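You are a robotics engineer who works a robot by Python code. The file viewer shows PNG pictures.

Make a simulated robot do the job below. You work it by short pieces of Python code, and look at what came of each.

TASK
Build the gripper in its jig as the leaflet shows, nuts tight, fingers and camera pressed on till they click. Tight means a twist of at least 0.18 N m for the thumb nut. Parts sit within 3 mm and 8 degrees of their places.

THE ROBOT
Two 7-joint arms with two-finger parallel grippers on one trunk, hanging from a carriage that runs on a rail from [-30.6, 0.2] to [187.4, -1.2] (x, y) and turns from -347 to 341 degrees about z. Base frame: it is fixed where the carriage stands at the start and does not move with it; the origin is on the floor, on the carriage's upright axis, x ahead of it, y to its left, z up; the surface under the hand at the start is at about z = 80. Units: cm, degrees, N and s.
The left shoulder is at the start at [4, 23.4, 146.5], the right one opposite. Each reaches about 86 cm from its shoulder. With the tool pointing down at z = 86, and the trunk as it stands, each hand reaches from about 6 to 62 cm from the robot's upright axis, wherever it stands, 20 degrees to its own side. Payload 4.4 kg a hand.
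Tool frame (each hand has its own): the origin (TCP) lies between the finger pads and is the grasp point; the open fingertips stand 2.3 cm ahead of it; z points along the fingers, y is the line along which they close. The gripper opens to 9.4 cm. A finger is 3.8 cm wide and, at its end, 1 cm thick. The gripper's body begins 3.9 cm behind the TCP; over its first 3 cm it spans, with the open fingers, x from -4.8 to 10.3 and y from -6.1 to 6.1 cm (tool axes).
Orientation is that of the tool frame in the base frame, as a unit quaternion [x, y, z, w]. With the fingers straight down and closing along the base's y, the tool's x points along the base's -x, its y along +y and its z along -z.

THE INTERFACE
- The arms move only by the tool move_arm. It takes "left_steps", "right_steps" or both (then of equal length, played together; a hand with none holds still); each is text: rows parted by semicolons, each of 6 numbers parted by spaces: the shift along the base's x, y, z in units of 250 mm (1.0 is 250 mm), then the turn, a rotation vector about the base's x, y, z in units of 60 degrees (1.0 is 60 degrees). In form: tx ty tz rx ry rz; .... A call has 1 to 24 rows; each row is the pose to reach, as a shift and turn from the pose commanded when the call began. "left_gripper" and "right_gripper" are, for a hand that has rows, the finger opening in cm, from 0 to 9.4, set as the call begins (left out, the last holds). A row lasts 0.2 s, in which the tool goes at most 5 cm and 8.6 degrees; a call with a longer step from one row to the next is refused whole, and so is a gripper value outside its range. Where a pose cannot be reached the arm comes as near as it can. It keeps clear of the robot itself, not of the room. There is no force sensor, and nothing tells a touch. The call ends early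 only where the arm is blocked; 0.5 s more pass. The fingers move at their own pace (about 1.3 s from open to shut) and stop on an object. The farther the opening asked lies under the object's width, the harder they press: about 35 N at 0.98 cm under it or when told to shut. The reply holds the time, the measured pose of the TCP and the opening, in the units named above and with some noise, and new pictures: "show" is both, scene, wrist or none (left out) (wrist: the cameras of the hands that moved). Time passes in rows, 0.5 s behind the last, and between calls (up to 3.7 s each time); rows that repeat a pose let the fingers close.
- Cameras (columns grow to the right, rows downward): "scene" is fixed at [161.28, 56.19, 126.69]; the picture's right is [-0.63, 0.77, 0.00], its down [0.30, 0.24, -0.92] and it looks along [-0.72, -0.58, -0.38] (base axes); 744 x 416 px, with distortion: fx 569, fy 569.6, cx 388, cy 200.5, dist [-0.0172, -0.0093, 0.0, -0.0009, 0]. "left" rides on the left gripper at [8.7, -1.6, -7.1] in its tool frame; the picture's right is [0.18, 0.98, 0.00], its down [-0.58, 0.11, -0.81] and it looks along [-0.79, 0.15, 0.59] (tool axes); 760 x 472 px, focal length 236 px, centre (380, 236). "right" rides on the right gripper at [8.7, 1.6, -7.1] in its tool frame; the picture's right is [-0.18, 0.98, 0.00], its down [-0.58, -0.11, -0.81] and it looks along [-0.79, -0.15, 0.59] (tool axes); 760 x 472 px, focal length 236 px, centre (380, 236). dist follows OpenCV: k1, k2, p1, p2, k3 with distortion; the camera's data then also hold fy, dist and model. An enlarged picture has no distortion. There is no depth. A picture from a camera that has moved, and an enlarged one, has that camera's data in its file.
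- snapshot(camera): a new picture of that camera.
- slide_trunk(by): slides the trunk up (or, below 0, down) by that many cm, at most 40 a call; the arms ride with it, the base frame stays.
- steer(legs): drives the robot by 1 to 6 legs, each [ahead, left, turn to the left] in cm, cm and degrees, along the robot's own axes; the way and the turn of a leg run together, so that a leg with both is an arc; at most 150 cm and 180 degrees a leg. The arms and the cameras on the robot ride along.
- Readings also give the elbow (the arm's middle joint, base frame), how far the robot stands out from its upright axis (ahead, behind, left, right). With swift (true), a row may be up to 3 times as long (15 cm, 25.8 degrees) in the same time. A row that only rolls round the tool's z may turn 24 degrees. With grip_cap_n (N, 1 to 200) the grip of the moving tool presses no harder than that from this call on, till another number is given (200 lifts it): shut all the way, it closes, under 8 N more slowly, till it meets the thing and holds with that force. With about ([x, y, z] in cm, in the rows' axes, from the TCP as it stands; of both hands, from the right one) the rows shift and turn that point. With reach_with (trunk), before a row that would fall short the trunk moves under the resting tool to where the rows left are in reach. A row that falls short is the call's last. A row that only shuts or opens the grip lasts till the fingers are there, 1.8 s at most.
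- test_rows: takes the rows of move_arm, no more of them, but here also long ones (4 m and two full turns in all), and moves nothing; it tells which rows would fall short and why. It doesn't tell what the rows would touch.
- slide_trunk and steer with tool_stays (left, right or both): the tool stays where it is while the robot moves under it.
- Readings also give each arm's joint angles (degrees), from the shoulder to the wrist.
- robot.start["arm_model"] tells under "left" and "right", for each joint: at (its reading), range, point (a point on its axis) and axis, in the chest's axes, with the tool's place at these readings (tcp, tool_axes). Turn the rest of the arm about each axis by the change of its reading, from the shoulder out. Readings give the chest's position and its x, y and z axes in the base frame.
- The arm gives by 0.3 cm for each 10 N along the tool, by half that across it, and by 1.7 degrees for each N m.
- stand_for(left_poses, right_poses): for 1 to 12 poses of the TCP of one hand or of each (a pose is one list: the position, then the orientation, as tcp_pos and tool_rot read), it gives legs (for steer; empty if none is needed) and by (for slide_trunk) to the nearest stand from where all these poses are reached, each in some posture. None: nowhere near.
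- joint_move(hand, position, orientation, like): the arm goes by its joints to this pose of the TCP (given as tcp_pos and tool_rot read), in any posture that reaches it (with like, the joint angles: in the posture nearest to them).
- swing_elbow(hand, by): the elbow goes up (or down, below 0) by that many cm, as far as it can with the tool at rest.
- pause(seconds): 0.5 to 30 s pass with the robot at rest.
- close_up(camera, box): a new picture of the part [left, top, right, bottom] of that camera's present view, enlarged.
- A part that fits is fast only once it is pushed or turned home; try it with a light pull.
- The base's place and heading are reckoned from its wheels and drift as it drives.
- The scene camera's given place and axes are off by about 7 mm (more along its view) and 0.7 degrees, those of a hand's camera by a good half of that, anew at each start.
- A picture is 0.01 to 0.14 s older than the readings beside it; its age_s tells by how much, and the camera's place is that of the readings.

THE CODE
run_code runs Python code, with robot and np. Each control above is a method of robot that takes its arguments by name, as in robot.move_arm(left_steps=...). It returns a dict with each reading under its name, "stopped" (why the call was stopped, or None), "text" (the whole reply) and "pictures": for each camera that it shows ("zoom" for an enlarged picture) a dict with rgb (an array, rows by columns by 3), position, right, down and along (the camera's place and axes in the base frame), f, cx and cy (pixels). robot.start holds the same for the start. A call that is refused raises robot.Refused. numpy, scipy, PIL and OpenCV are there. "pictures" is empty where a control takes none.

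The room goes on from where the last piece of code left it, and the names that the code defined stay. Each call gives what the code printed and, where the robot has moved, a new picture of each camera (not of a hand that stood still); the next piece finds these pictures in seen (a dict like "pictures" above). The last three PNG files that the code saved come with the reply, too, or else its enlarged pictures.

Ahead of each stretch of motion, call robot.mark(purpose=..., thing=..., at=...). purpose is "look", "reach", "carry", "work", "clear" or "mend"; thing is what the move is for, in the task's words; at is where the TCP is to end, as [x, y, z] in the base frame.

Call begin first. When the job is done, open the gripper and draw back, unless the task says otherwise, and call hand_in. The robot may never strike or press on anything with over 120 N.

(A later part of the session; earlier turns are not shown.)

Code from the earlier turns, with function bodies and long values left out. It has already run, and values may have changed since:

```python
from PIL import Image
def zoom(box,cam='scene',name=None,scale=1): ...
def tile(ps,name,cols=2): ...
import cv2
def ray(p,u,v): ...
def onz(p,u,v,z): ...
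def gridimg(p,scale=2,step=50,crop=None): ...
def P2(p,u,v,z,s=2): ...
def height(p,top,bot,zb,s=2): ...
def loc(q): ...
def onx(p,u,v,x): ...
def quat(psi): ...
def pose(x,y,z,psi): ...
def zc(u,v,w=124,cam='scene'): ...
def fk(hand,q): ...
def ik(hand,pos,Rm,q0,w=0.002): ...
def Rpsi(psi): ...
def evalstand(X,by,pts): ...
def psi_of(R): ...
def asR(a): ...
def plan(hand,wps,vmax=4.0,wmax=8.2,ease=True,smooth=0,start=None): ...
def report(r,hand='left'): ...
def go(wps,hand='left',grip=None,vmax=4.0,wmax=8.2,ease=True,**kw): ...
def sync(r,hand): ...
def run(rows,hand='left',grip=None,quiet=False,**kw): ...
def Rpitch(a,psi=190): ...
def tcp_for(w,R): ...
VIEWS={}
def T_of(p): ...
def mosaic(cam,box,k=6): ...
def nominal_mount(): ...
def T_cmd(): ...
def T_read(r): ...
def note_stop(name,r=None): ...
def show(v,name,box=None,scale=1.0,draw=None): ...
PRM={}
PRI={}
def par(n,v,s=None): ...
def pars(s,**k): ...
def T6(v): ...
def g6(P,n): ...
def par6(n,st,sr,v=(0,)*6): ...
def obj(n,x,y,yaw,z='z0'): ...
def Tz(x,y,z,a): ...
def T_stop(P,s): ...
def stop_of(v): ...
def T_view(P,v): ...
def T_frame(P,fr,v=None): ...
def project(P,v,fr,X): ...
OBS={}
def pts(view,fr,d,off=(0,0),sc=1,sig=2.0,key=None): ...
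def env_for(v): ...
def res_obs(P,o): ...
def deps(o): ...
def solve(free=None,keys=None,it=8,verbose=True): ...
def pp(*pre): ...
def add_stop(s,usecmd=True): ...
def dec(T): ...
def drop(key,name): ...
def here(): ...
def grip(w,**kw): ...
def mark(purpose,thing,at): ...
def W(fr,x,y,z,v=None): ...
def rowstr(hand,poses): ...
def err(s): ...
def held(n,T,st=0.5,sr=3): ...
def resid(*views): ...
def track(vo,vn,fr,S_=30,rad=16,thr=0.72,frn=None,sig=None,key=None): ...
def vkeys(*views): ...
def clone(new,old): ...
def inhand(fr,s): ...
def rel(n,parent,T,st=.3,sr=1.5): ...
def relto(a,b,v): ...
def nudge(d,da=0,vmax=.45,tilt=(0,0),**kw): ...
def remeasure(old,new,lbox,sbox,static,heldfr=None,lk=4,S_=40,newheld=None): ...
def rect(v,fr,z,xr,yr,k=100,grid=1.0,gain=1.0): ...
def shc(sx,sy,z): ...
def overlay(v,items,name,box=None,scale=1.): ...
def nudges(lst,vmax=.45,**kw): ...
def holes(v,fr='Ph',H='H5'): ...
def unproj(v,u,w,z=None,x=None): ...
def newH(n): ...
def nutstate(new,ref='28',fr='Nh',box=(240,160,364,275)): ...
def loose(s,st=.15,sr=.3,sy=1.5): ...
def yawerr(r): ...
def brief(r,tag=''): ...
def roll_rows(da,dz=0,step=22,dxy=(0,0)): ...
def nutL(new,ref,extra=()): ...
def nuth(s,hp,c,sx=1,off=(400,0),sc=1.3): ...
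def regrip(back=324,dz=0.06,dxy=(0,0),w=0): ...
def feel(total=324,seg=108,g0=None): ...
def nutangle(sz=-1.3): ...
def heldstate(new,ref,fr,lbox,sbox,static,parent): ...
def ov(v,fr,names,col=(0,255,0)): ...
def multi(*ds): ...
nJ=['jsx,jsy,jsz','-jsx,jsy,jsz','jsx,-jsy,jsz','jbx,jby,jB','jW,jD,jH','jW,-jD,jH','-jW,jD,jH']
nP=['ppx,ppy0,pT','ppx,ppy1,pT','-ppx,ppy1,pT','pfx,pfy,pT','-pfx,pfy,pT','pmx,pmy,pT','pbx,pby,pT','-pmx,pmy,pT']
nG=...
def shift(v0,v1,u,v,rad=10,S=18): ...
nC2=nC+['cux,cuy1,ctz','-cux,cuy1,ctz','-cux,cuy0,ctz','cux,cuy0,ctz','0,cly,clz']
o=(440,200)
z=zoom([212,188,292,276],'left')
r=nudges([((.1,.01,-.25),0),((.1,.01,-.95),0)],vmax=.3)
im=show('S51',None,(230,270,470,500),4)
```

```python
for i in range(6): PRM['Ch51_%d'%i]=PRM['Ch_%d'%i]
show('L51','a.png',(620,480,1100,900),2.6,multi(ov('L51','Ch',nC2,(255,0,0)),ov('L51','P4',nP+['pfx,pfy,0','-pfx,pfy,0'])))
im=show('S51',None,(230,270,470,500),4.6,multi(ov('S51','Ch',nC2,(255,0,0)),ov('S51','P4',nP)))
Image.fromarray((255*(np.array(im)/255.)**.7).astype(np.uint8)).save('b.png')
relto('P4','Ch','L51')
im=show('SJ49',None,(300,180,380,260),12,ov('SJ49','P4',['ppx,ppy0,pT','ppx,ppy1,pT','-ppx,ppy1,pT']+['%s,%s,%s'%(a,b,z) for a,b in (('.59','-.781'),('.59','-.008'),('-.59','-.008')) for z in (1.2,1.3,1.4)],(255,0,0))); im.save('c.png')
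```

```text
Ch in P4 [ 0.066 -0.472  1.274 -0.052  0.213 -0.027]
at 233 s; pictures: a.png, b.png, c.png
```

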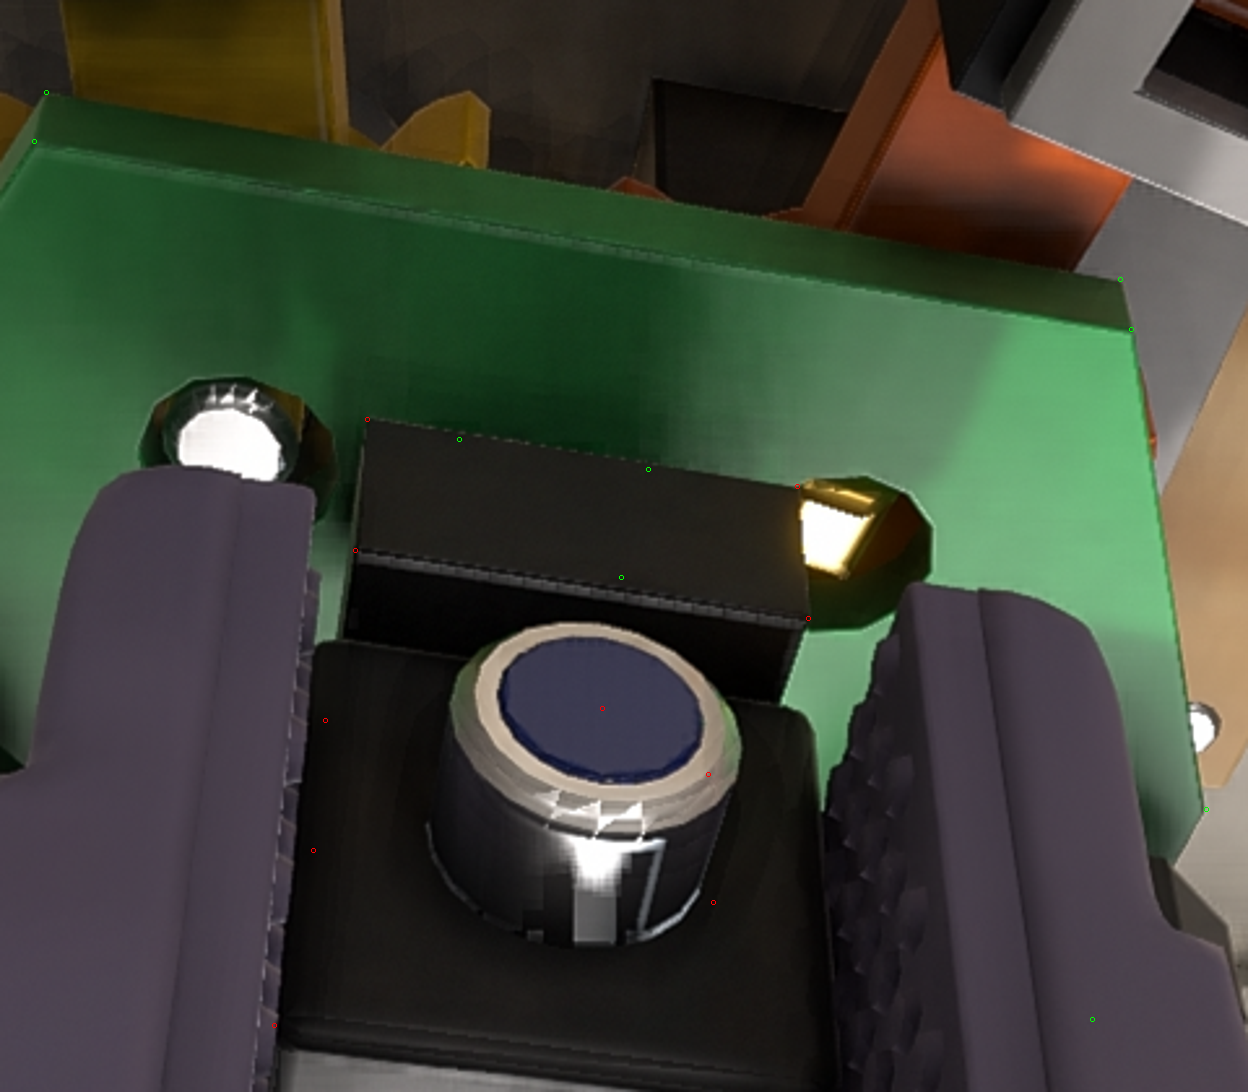

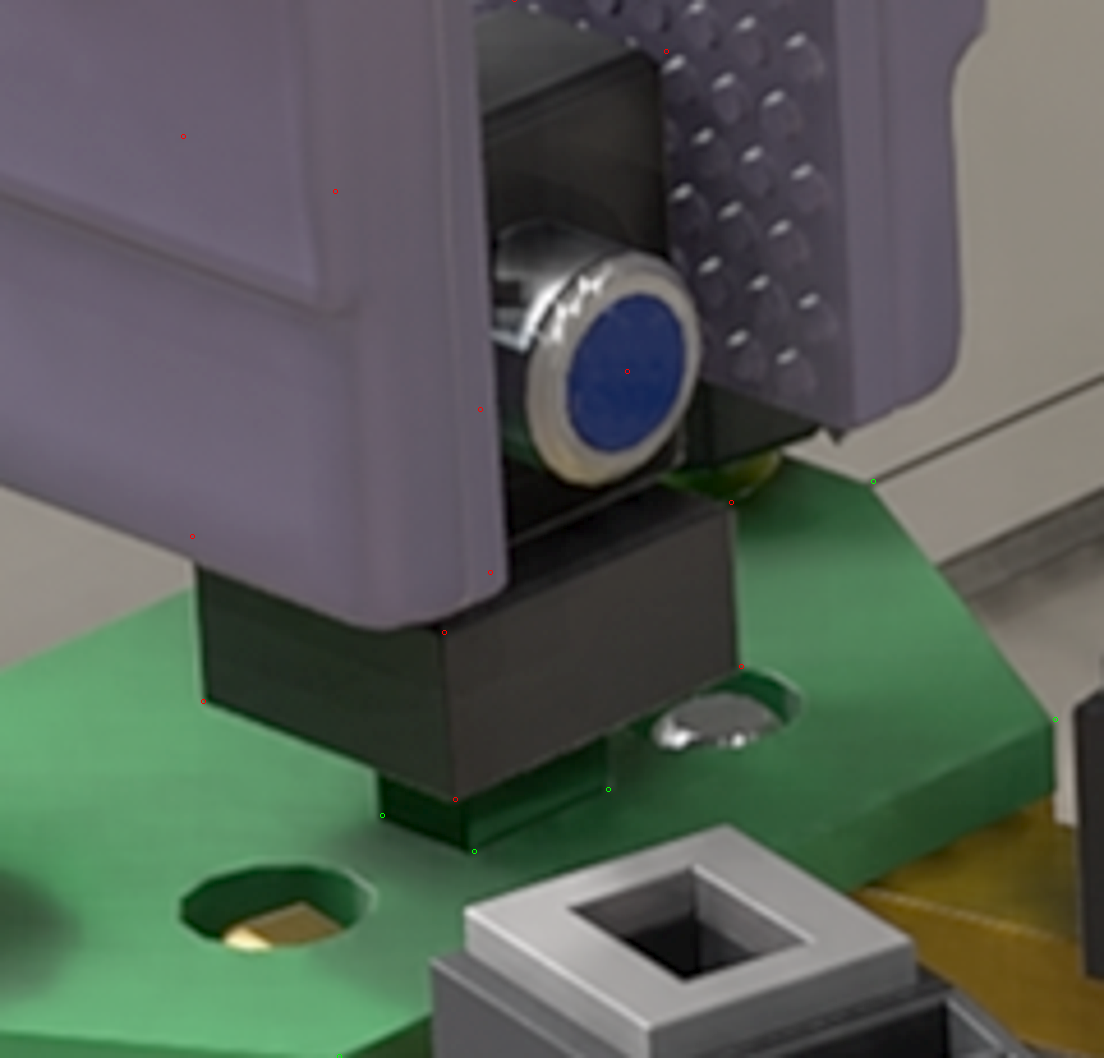

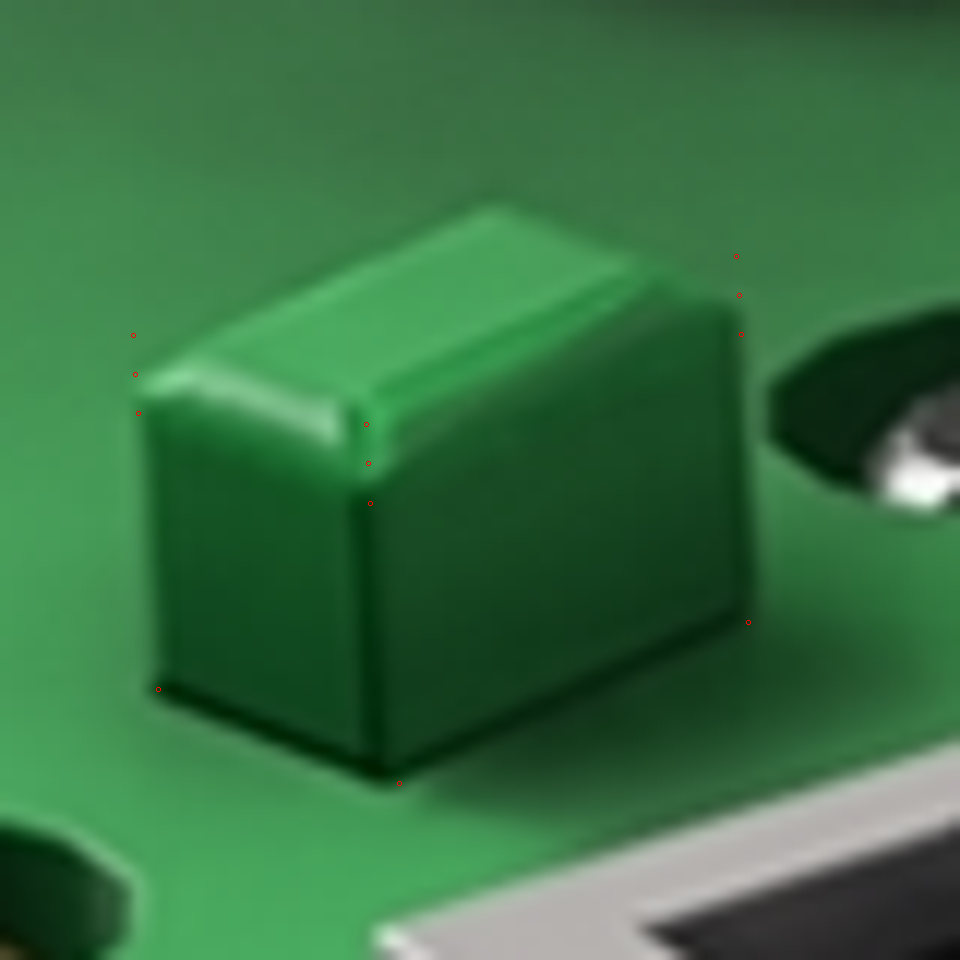

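```python
r=nudges([((-.03,.04,.2),0),((-.08,.11,.15),0),((-.08,.11,-.05),0)],vmax=.15); brief(r)
def camstate(new):
    note_stop(new); add_stop(new); loose(new,.1,.15,.3)
    VIEWS['L'+new]=mosaic('left',(170,0,590,300),4); VIEWS['S'+new]=mosaic('scene',(262,150,400,290),6)
    for f in ['P4','FA','J']: track('L50','L'+new,f,S_=40)
    track('S50','S'+new,'tool',S_=25)
    solve(free=['st'+new],keys=vkeys('L'+new,'S'+new),verbose=False,it=12); err(new)
    d=relto('P4','Ch','L'+new)
    for k in vkeys('L'+new,'S'+new): OBS.pop(k)
    im=show('S'+new,None,(230,270,470,500),4,multi(ov('S'+new,'Ch',nC2,(255,0,0)),ov('S'+new,'P4',nP)))
    Image.fromarray((255*(np.array(im)/255.)**.7).astype(np.uint8)).save('b.png')
    return d
d=camstate('52')
```

```text
t 233.7 left tcp [102.34  -8.56  90.28] psi 89.4 err [-0.03 -0.18  0.08] rot [-0.08 -0.08 -0.01] gap 2.73 q [33.1, 5.0, -75.9, 97.2, 33.7, -99.5, -11.1] chest z 134.71 
 t 233.7 tcp [102.34, -8.56, 90.28] dz 0.08 psi_cmd 89.4 yawerr -0.01 gap 2.73 j7 -11.1
52 read [-0.032 -0.177  0.08 ] [-0.08 -0.08 -0.01]
52 cam [ 0.02   0.01  -0.039] [-0.14  0.01  0.07]
track L50 L52 P4 6 of 7
track L50 L52 FA 8 of 8
track L50 L52 J 2 of 2
track S50 S52 tool 4 of 4
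52 true [102.342  -8.442  90.216] psi 89.43 true-cmd [-0.03  -0.059  0.016] [-0.07  0.01  0.07]
Ch in P4 [-0.018 -0.388  0.942 -0.057  0.115  0.019]
at 234 s; pictures: scene, left, b.png
```

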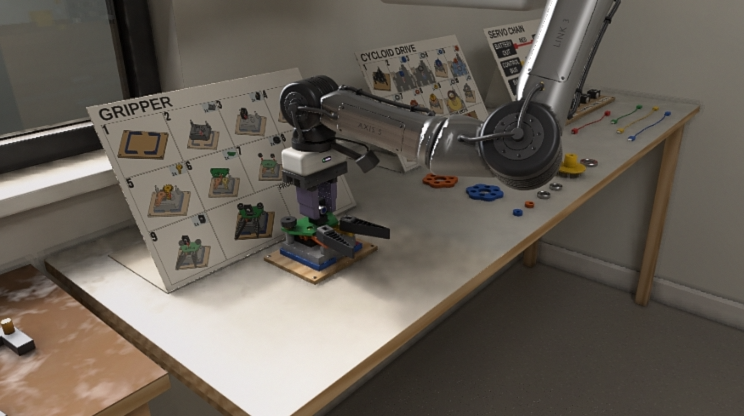

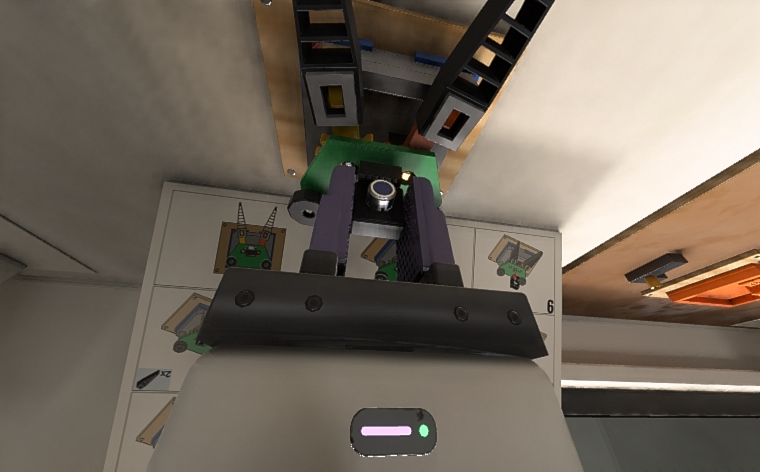

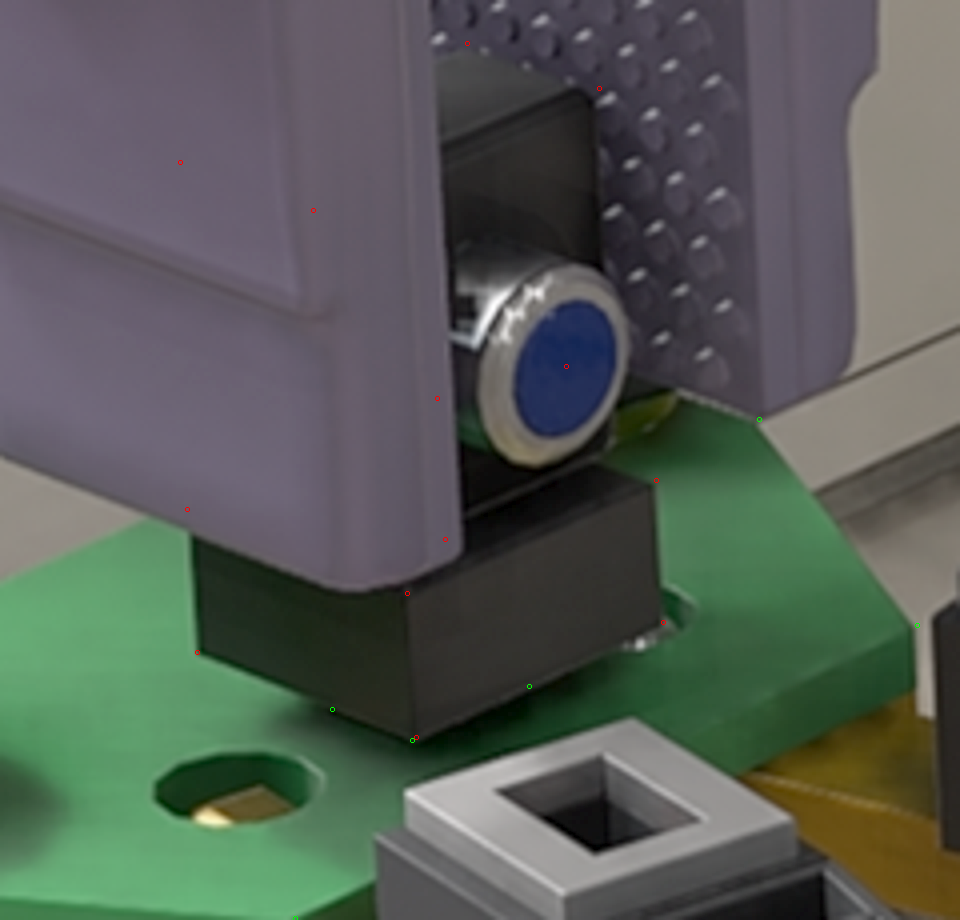

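```python
p,R=here()
mark('work','camera: press onto its peg till it clicks',p+[0,0,-1.37])
r=nudge((0,0,-1.37),vmax=.25); brief(r)
d=camstate('53')
```

```text
t 235.3 left tcp [102.44  -8.44  89.76] psi 89.4 err [ 0.07 -0.06  0.93] rot [-0.08  0.08 -0.01] gap 2.73 q [32.9, 4.9, -76.1, 96.5, 33.5, -98.9, -11.4] chest z 134.73 
 t 235.3 tcp [102.44, -8.44, 89.76] dz 0.93 psi_cmd 89.4 yawerr -0.01 gap 2.73 j7 -11.4
53 read [ 0.068 -0.057  0.93 ] [-0.08  0.08 -0.01]
53 cam [-0.107 -0.073  0.847] [-0.01  0.16  0.08]
track L50 L53 P4 5 of 7
track L50 L53 FA 8 of 8
track L50 L53 J 2 of 2
track S50 S53 tool 4 of 4
53 true [102.382  -8.485  89.758] psi 89.41 true-cmd [ 0.01  -0.102  0.928] [0.02 0.07 0.05]
Ch in P4 [ 0.018 -0.424  0.485  0.026  0.175 -0.001]
at 235 s; pictures: scene, left, b.png
```

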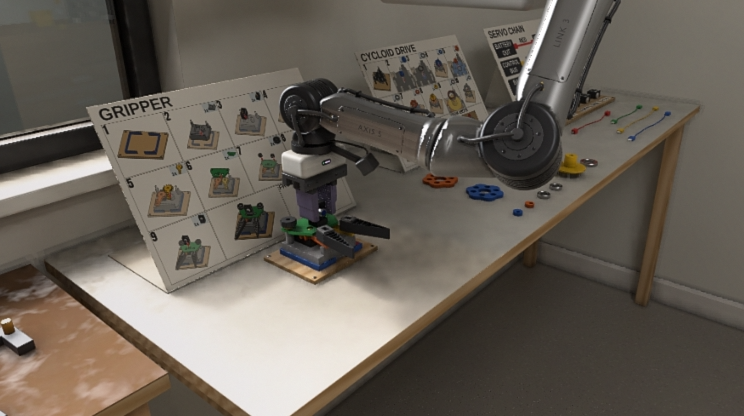

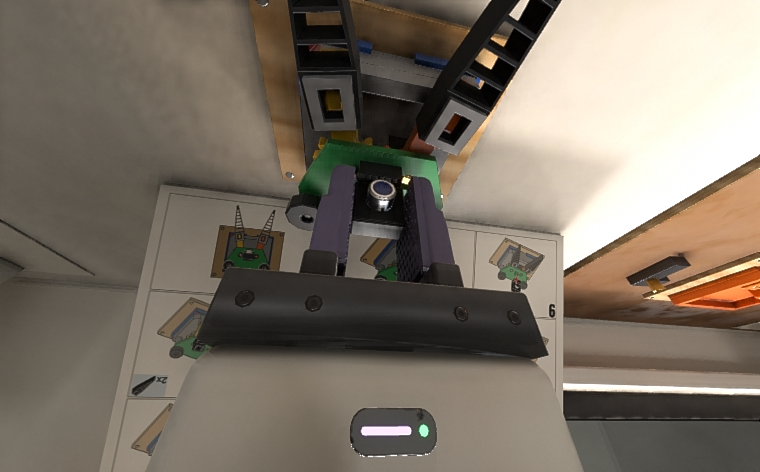

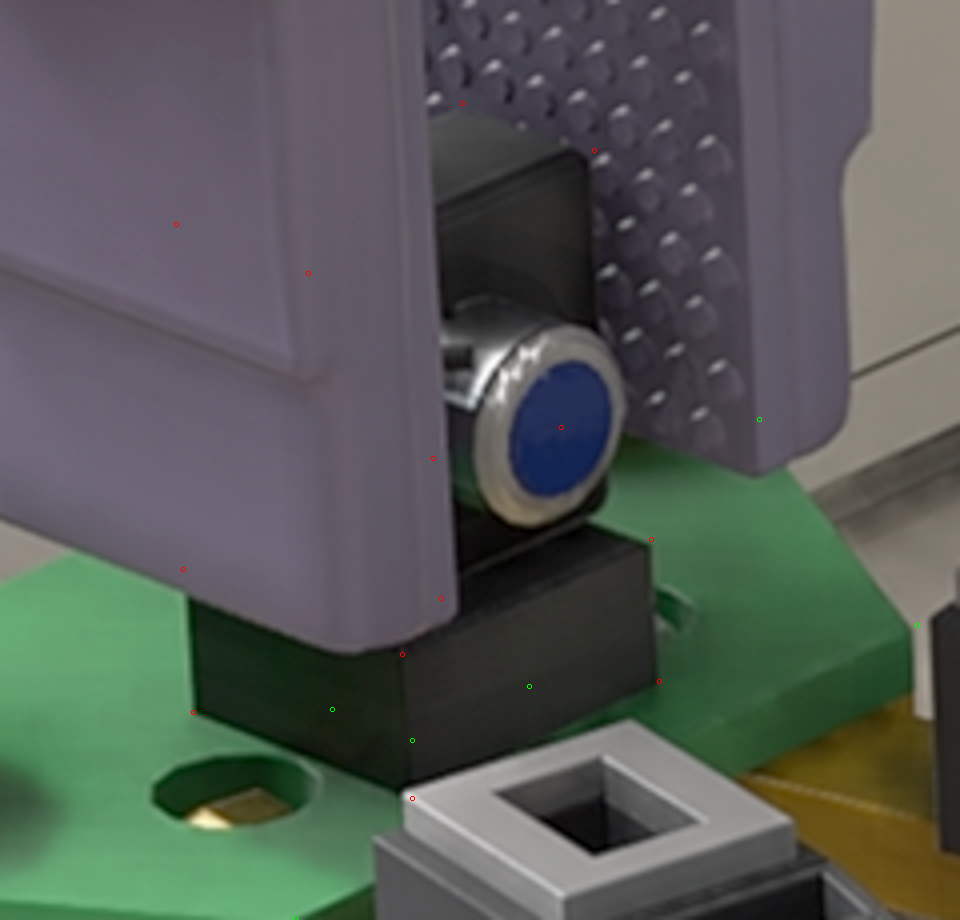

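```python
p,R=here()
mark('work','camera: light pull to check the click',p+[0,0,1.28])
r=nudge((0,0,1.28),vmax=.45); brief(r)
note_stop('54'); VIEWS['S54']=mosaic('scene',(262,150,400,290),6)
for n,(u,v) in dict(lens=(230+561/4,270+428/4),cambase=(230+195/4,270+712/4),hole=(230+235/4,270+790/4),nutB=(158,415),housing=(340,648),tip1=(543,648),tip2=(762,533),screw=(659,576)).items(): print(n,shift('S53','S54',u,v))
a=np.array(show('S53',None,(80,300,800,740),1.4)); b=np.array(show('S54',None,(80,300,800,740),1.4))
tile([dict(rgb=a),dict(rgb=b)],'a.png',1)
```

```text
t 236.5 left tcp [102.28  -8.47  90.02] psi 89.5 err [-0.09 -0.09 -0.09] rot [-0.16  0.    0.15] gap 2.73 q [32.9, 5.0, -76.0, 97.0, 33.6, -99.2, -11.2] chest z 134.7 
 t 236.5 tcp [102.28, -8.47, 90.02] dz -0.09 psi_cmd 89.4 yawerr 0.15 gap 2.73 j7 -11.2
54 read [-0.092 -0.087 -0.09 ] [-0.16  0.    0.15]
54 cam [-0.105 -0.02  -0.179] [-0.34  0.02  0.24]
lens (np.float64(1.0), np.float64(-6.0), 0.96)
cambase (np.float64(1.4), np.float64(-7.9), 0.99)
hole (np.float64(1.8), np.float64(-7.4), 0.97)
nutB (np.float64(1.8), np.float64(-8.1), 1.0)
housing (np.float64(1.3), np.float64(-7.1), 0.99)
tip1 (np.float64(2.0), np.float64(-6.1), 0.96)
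tip2 (np.float64(1.9), np.float64(-5.5), 0.99)
screw (np.float64(0.0), np.float64(-0.0), 0.99)
at 236 s; pictures: scene, a.png
```

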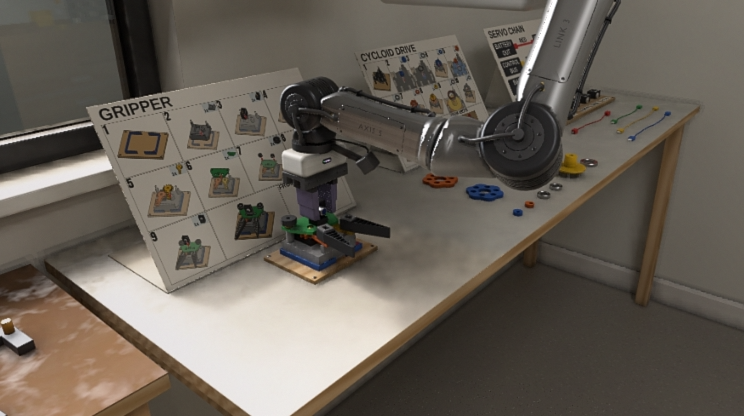

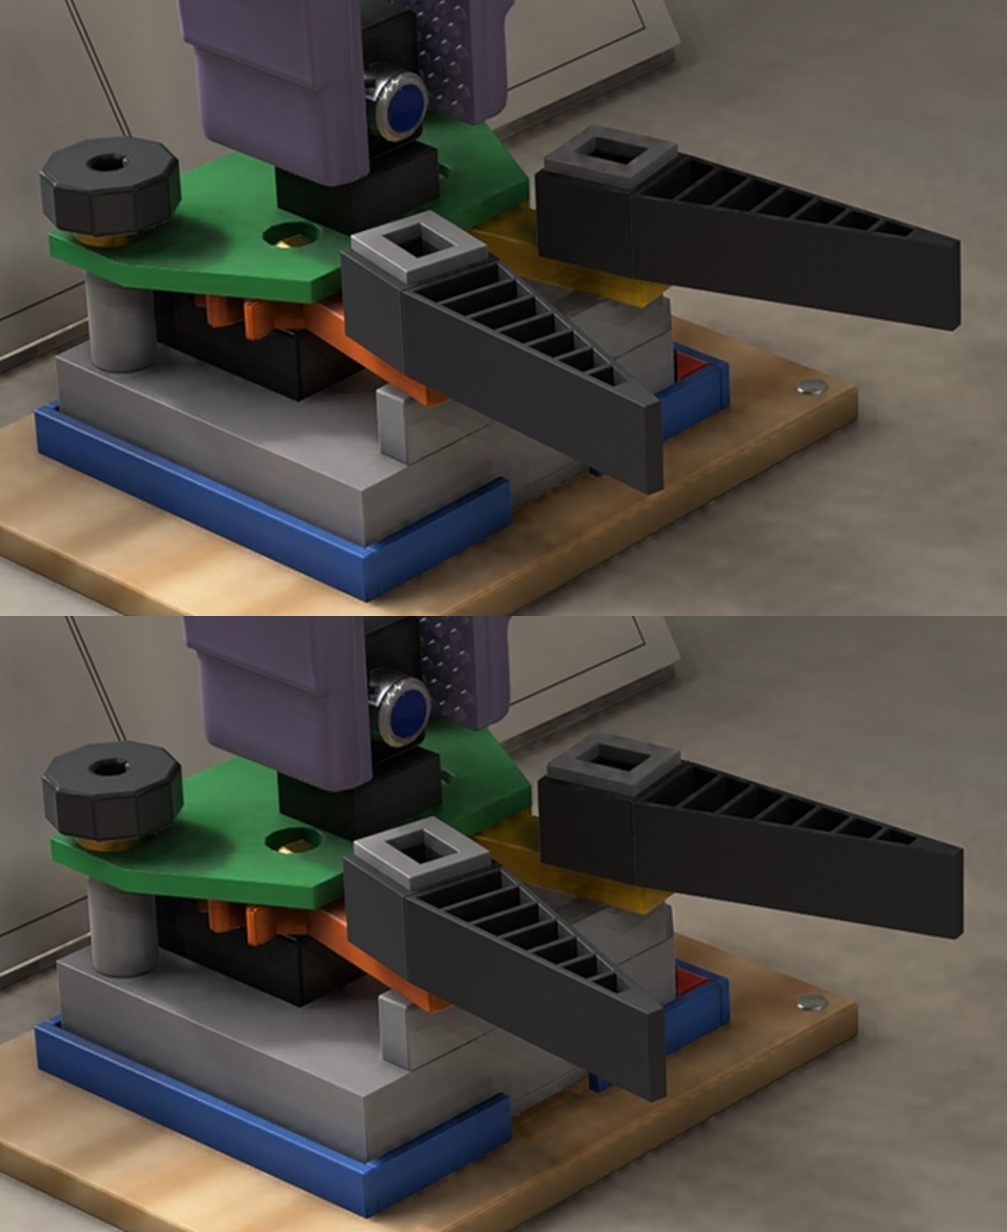

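```python
p,R=here()
mark('work','camera: set the build back in its jig',[p[0],p[1],89.62])
r=go([((p[0],p[1],89.62),R)],vmax=.3); brief(r)
mark('clear','camera',[100,-1,104])
r=grip(3.9); brief(r)
r=go([((p[0],p[1],93.5),R),((101.8,-7,97.5),R),((100,-1,104),R)],vmax=2.6); brief(r)
note_stop('55'); add_stop('55'); loose('55')
VIEWS['S55']=mosaic('scene',(258,180,400,290),6); VIEWS['L55']=mosaic('left',(290,90,500,280),6)
show('S55','a.png',scale=1.6); show('L55','b.png',scale=1)
```

```text
t 237.1 left tcp [102.32  -8.53  89.82] psi 89.4 err [-0.05 -0.15  0.2 ] rot [ 0.    0.   -0.01] gap 2.73 q [32.9, 4.9, -76.1, 96.6, 33.5, -98.9, -11.3] chest z 134.73 
 t 237.1 tcp [102.32, -8.53, 89.82] dz 0.20 psi_cmd 89.4 yawerr -0.01 gap 2.73 j7 -11.3
t 237.9 left tcp [102.54  -8.47  89.63] psi 89.4 err [ 0.17 -0.09  0.01] rot [ 0.    0.   -0.01] gap 3.91 q [32.8, 4.9, -76.2, 96.3, 33.4, -98.7, -11.4] chest z 134.71 
 t 237.9 tcp [102.54, -8.47, 89.63] dz 0.01 psi_cmd 89.4 yawerr -0.01 gap 3.91 j7 -11.4
t 240.0 left tcp [100.1   -1.04 103.86] psi 89.5 err [ 0.1  -0.04 -0.14] rot [-0.08 -0.08  0.15] gap 3.91 q [52.9, 16.5, -82.1, 124.1, 57.8, -105.8, 9.8] chest z 134.67 
 t 240.0 tcp [100.1, -1.04, 103.86] dz -0.14 psi_cmd 89.4 yawerr 0.15 gap 3.91 j7 9.8
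55 read [ 0.1  -0.04 -0.14] [-0.08 -0.08  0.15]
55 cam [ 0.113  0.022 -0.213] [-0.04 -0.04  0.17]
at 240 s; pictures: scene, left, a.png, b.png
```

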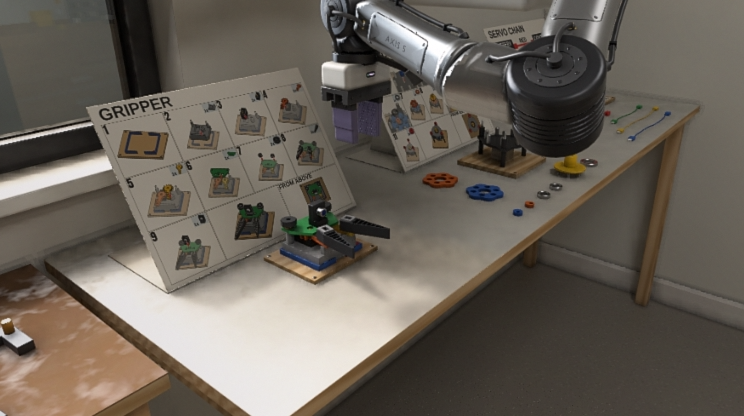

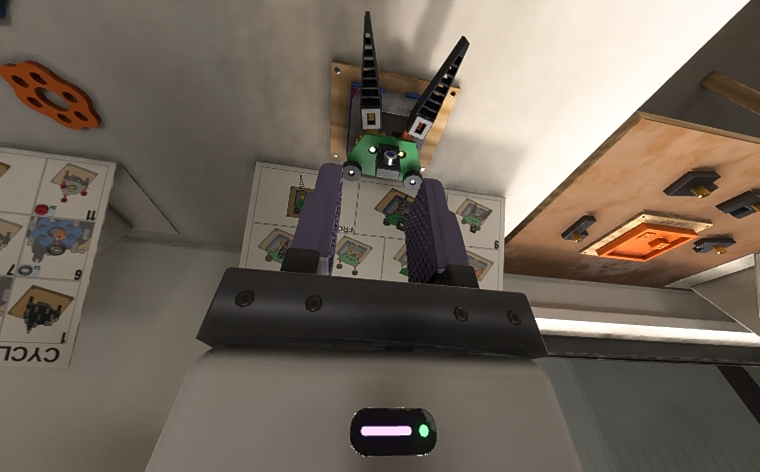

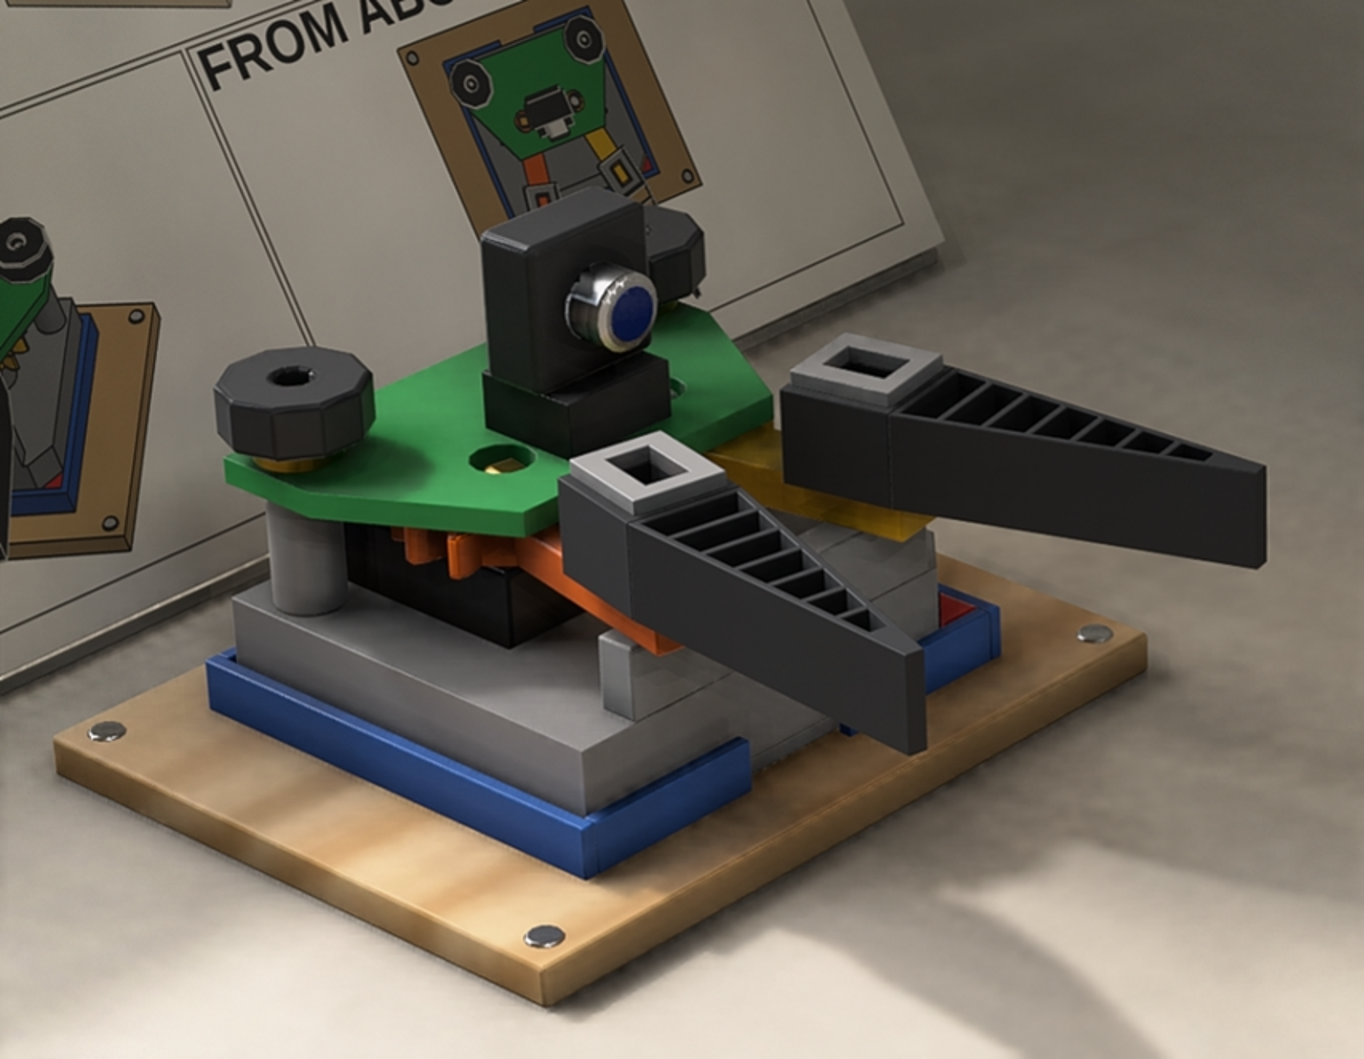

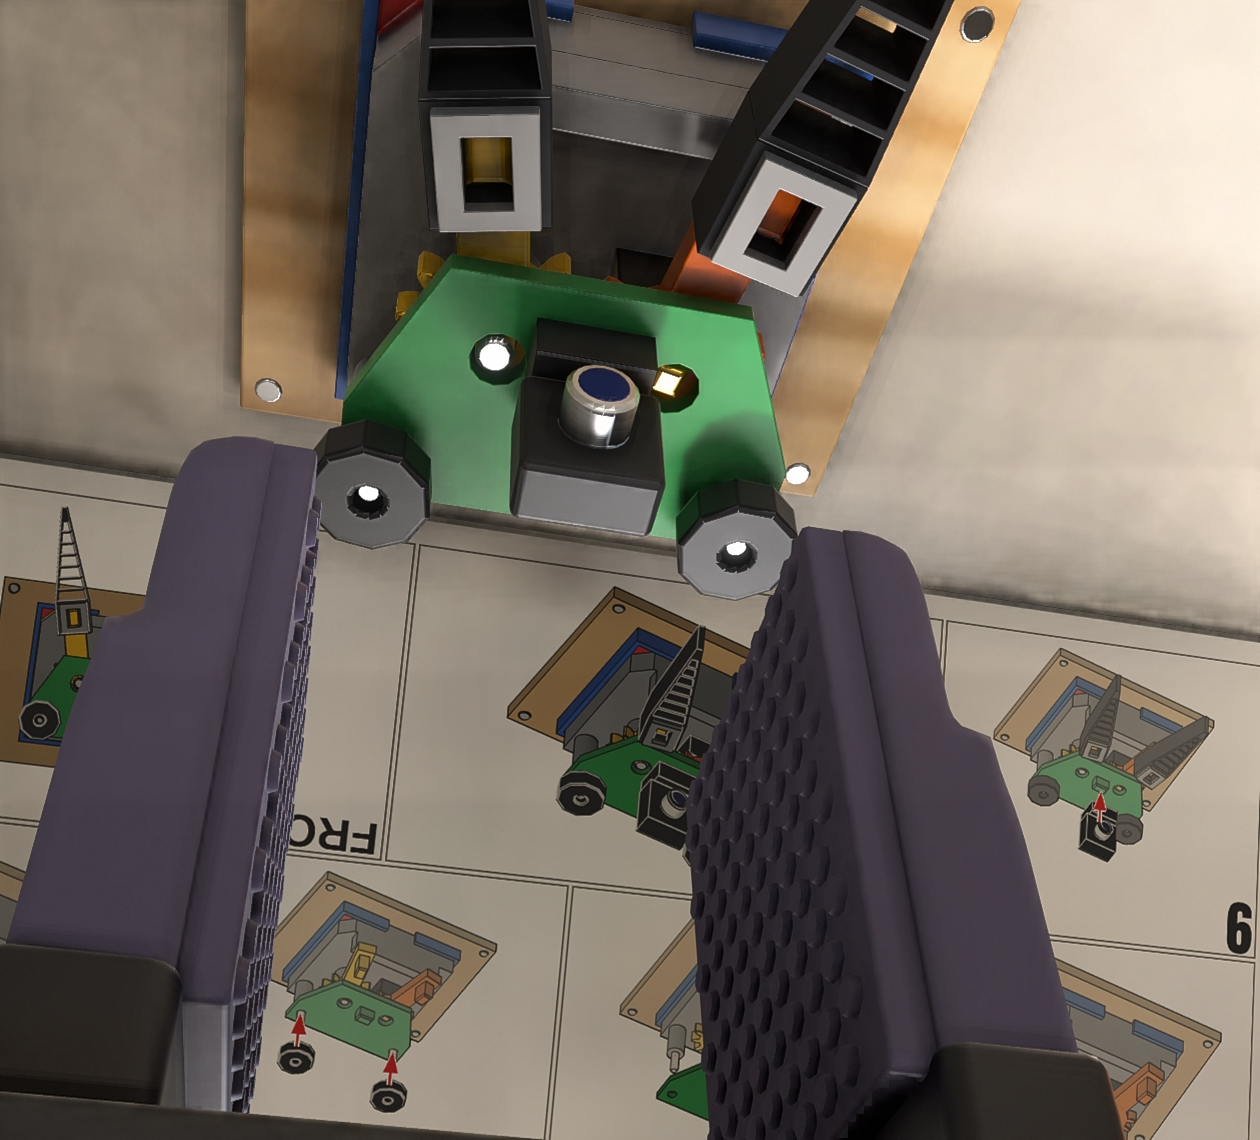

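```python
newH('H11'); PRI['H11_2']=(0,.2); PRI['H11_3']=(0,.5); PRI['H11_4']=(0,.5)
rel('P5','H11',np.linalg.inv(T_frame(PRM,'H10'))@T_frame(PRM,'P4'),.03,.2)
rel('FA2','H11',np.linalg.inv(T_frame(PRM,'H9'))@T_frame(PRM,'FA'),.2,2)
rel('FB2','H11',np.linalg.inv(T_frame(PRM,'H9'))@T_frame(PRM,'Y3')@Tz(0,4.488,.77,0),.2,2)
rel('C5','P5',Tz(0,-.4,.48,0),.2,2)
track('SJ49','S55','H10',frn='H11',S_=10,rad=10); track('SJ49','S55','P4',frn='P5',S_=10,rad=10); track('SJ44','S55','FA',frn='FA2',S_=10,rad=10)
pts('S55','FB2',{'fgx,-fgy,fgz':(791,369),'-fgx,-fgy,fgz':(845,332),'-fgx,fgy,fgz':(943,353),'fgx,fgy,fgz':(890,392),'fbw,-fbl,0':(784,481),'ftw,fL,fh':(1256,471),'-ftw,fL,fh':(1266,465),'ftw,fL,0':(1257,569),'-ftw,fL,0':(1267,561)},sc=1.6,sig=1.2)
pts('L55','FB2',{'-fgx,fgy,fgz':(430,116),'fgx,fgy,fgz':(539,114),'fgx,-fgy,fgz':(542,230),'-fgx,-fgy,fgz':(440,232),'-fhx,fhy,fgz':(460,138),'fhx,fhy,fgz':(512,137),'fhx,-fhy,fgz':(514,210),'-fhx,-fhy,fgz':(464,211)},sig=2)
pts('L55','FA2',{'-fgx,fgy,fgz':(764,159),'fgx,fgy,fgz':(858,199),'fgx,-fgy,fgz':(799,296),'-fgx,-fgy,fgz':(712,258),'-fhx,fhy,fgz':(778,188),'fhx,fhy,fgz':(823,208),'fhx,-fhy,fgz':(786,270),'-fhx,-fhy,fgz':(743,251)},sig=2)
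pts('L55','J',{'-jsx,-jsy,jsz':(268,390),'jsx,-jsy,jsz':(797,474),'jsx,jsy,jsz':(977,25),'-jbx,-jby,jB':(241,407),'jbx,-jby,jB':(813,496)},sig=1.5)
pts('L55','P5',{'-pfx,pfy,0':(452,254),'pfx,pfy,0':(752,306),'pfx,pfy,pT':(755,320),'-pfx,pfy,pT':(449,268)},sig=2)
pts('L55','C5',{'-cbx,cby,0':(538,318),'cbx,cby,0':(655,338),'-cbx,cby,cbz':(535,352),'cbx,cby,cbz':(657,372),'0,cly,clz':(604,384)},sig=1.5)
pts('S55','C5',{'cbx,-cby,0':(485,426),'cbx,-cby,cbz':(483,371),'cbx,cby,cbz':(568,403),'-cbx,cby,cbz':(668,360),'-cbx,cby,0':(671,417),'0,cly,clz':(632,314)},sc=1.6,sig=1.2)
solve(free=['st55','H11','P5','FA2','FB2','C5'],keys=vkeys('L55','S55'))
for a,b in (('J','H11'),('H11','P5'),('H11','FA2'),('H11','FB2'),('P5','C5')): relto(a,b,'L55')
# leaflet's finger angles, from its top view (board corners give the plane)
src=np.float32([[440,67],[1128,127],[1033,661],[364,584]]); bx,by=PRM['jbx'],PRM['jby']
Hm=cv2.getPerspectiveTransform(src,np.float32([[bx,-by],[-bx,-by],[-bx,by],[bx,by]]))
q=cv2.perspectiveTransform(np.float32([[[586,516],[467,815],[830,544],[850,863]]]),Hm)[0]
print('leaflet finger angles',[round(float(np.degrees(np.arctan2(-(q[i+1,0]-q[i,0]),q[i+1,1]-q[i,1]))),1) for i in (0,2)])
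a=np.array(show('SJ49',None,(90,160,250,300),4)); 
u=project(PRM,'S55','H11',np.array([[4,-3.2,6]]))[0]; u0=project(PRM,'SJ49','H10',np.array([[4,-3.2,6]]))[0]; o=u-u0
b=np.array(show('S55',None,(90+o[0],160+o[1],250+o[0],300+o[1]),4)); tile([dict(rgb=a),dict(rgb=b)],'a.png',2)
```

```text
track SJ49 S55 H10 2 of 2
track SJ49 S55 P4 4 of 6
track SJ44 S55 FA 14 of 14
S55 H11 p rms 0.27 med 0.22 []
S55 P5 p rms 5.20 med 0.97 [('ppx,ppy1,pT', [11.0, -9.0]), ('pmx,pmy,pT', [-4.0, -1.0])]
S55 FA2 p rms 0.64 med 0.27 []
S55 FB2 p rms 0.53 med 0.47 []
L55 FB2 p rms 0.56 med 0.43 []
L55 FA2 p rms 1.11 med 0.68 []
L55 J p rms 0.40 med 0.31 []
L55 P5 p rms 1.12 med 0.68 []
L55 C5 p rms 0.96 med 0.75 []
S55 C5 p rms 0.52 med 0.34 []
H11 in J [-0.033  0.035  0.802  0.032  0.01   0.101]
P5 in H11 [ 0.06   0.012  4.459  0.025  0.047 -0.156]
FA2 in H11 [  2.655   4.029   4.408  -0.174  -0.464 -12.26 ]
FB2 in H11 [-2.574  4.068  4.413 -0.281 -0.106 11.215]
C5 in P5 [-0.009 -0.425  0.505 -0.116 -0.321 -0.288]
leaflet finger angles [-12.3, 12.1]
at 240 s; pictures: a.png
```

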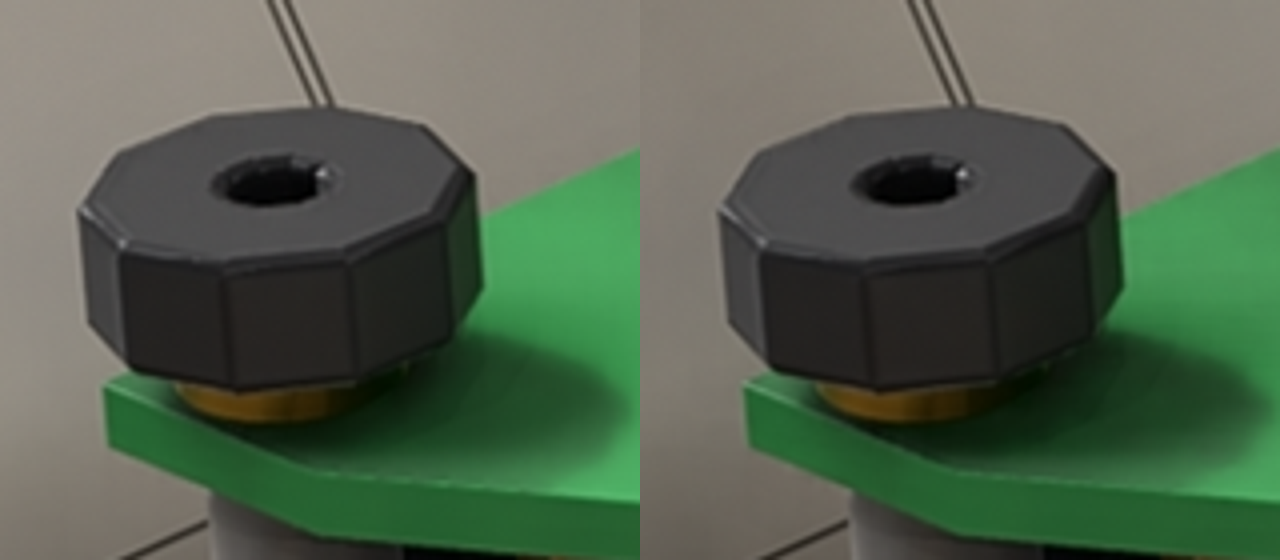

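Request:
hand_in()

```text
Handed in.
```

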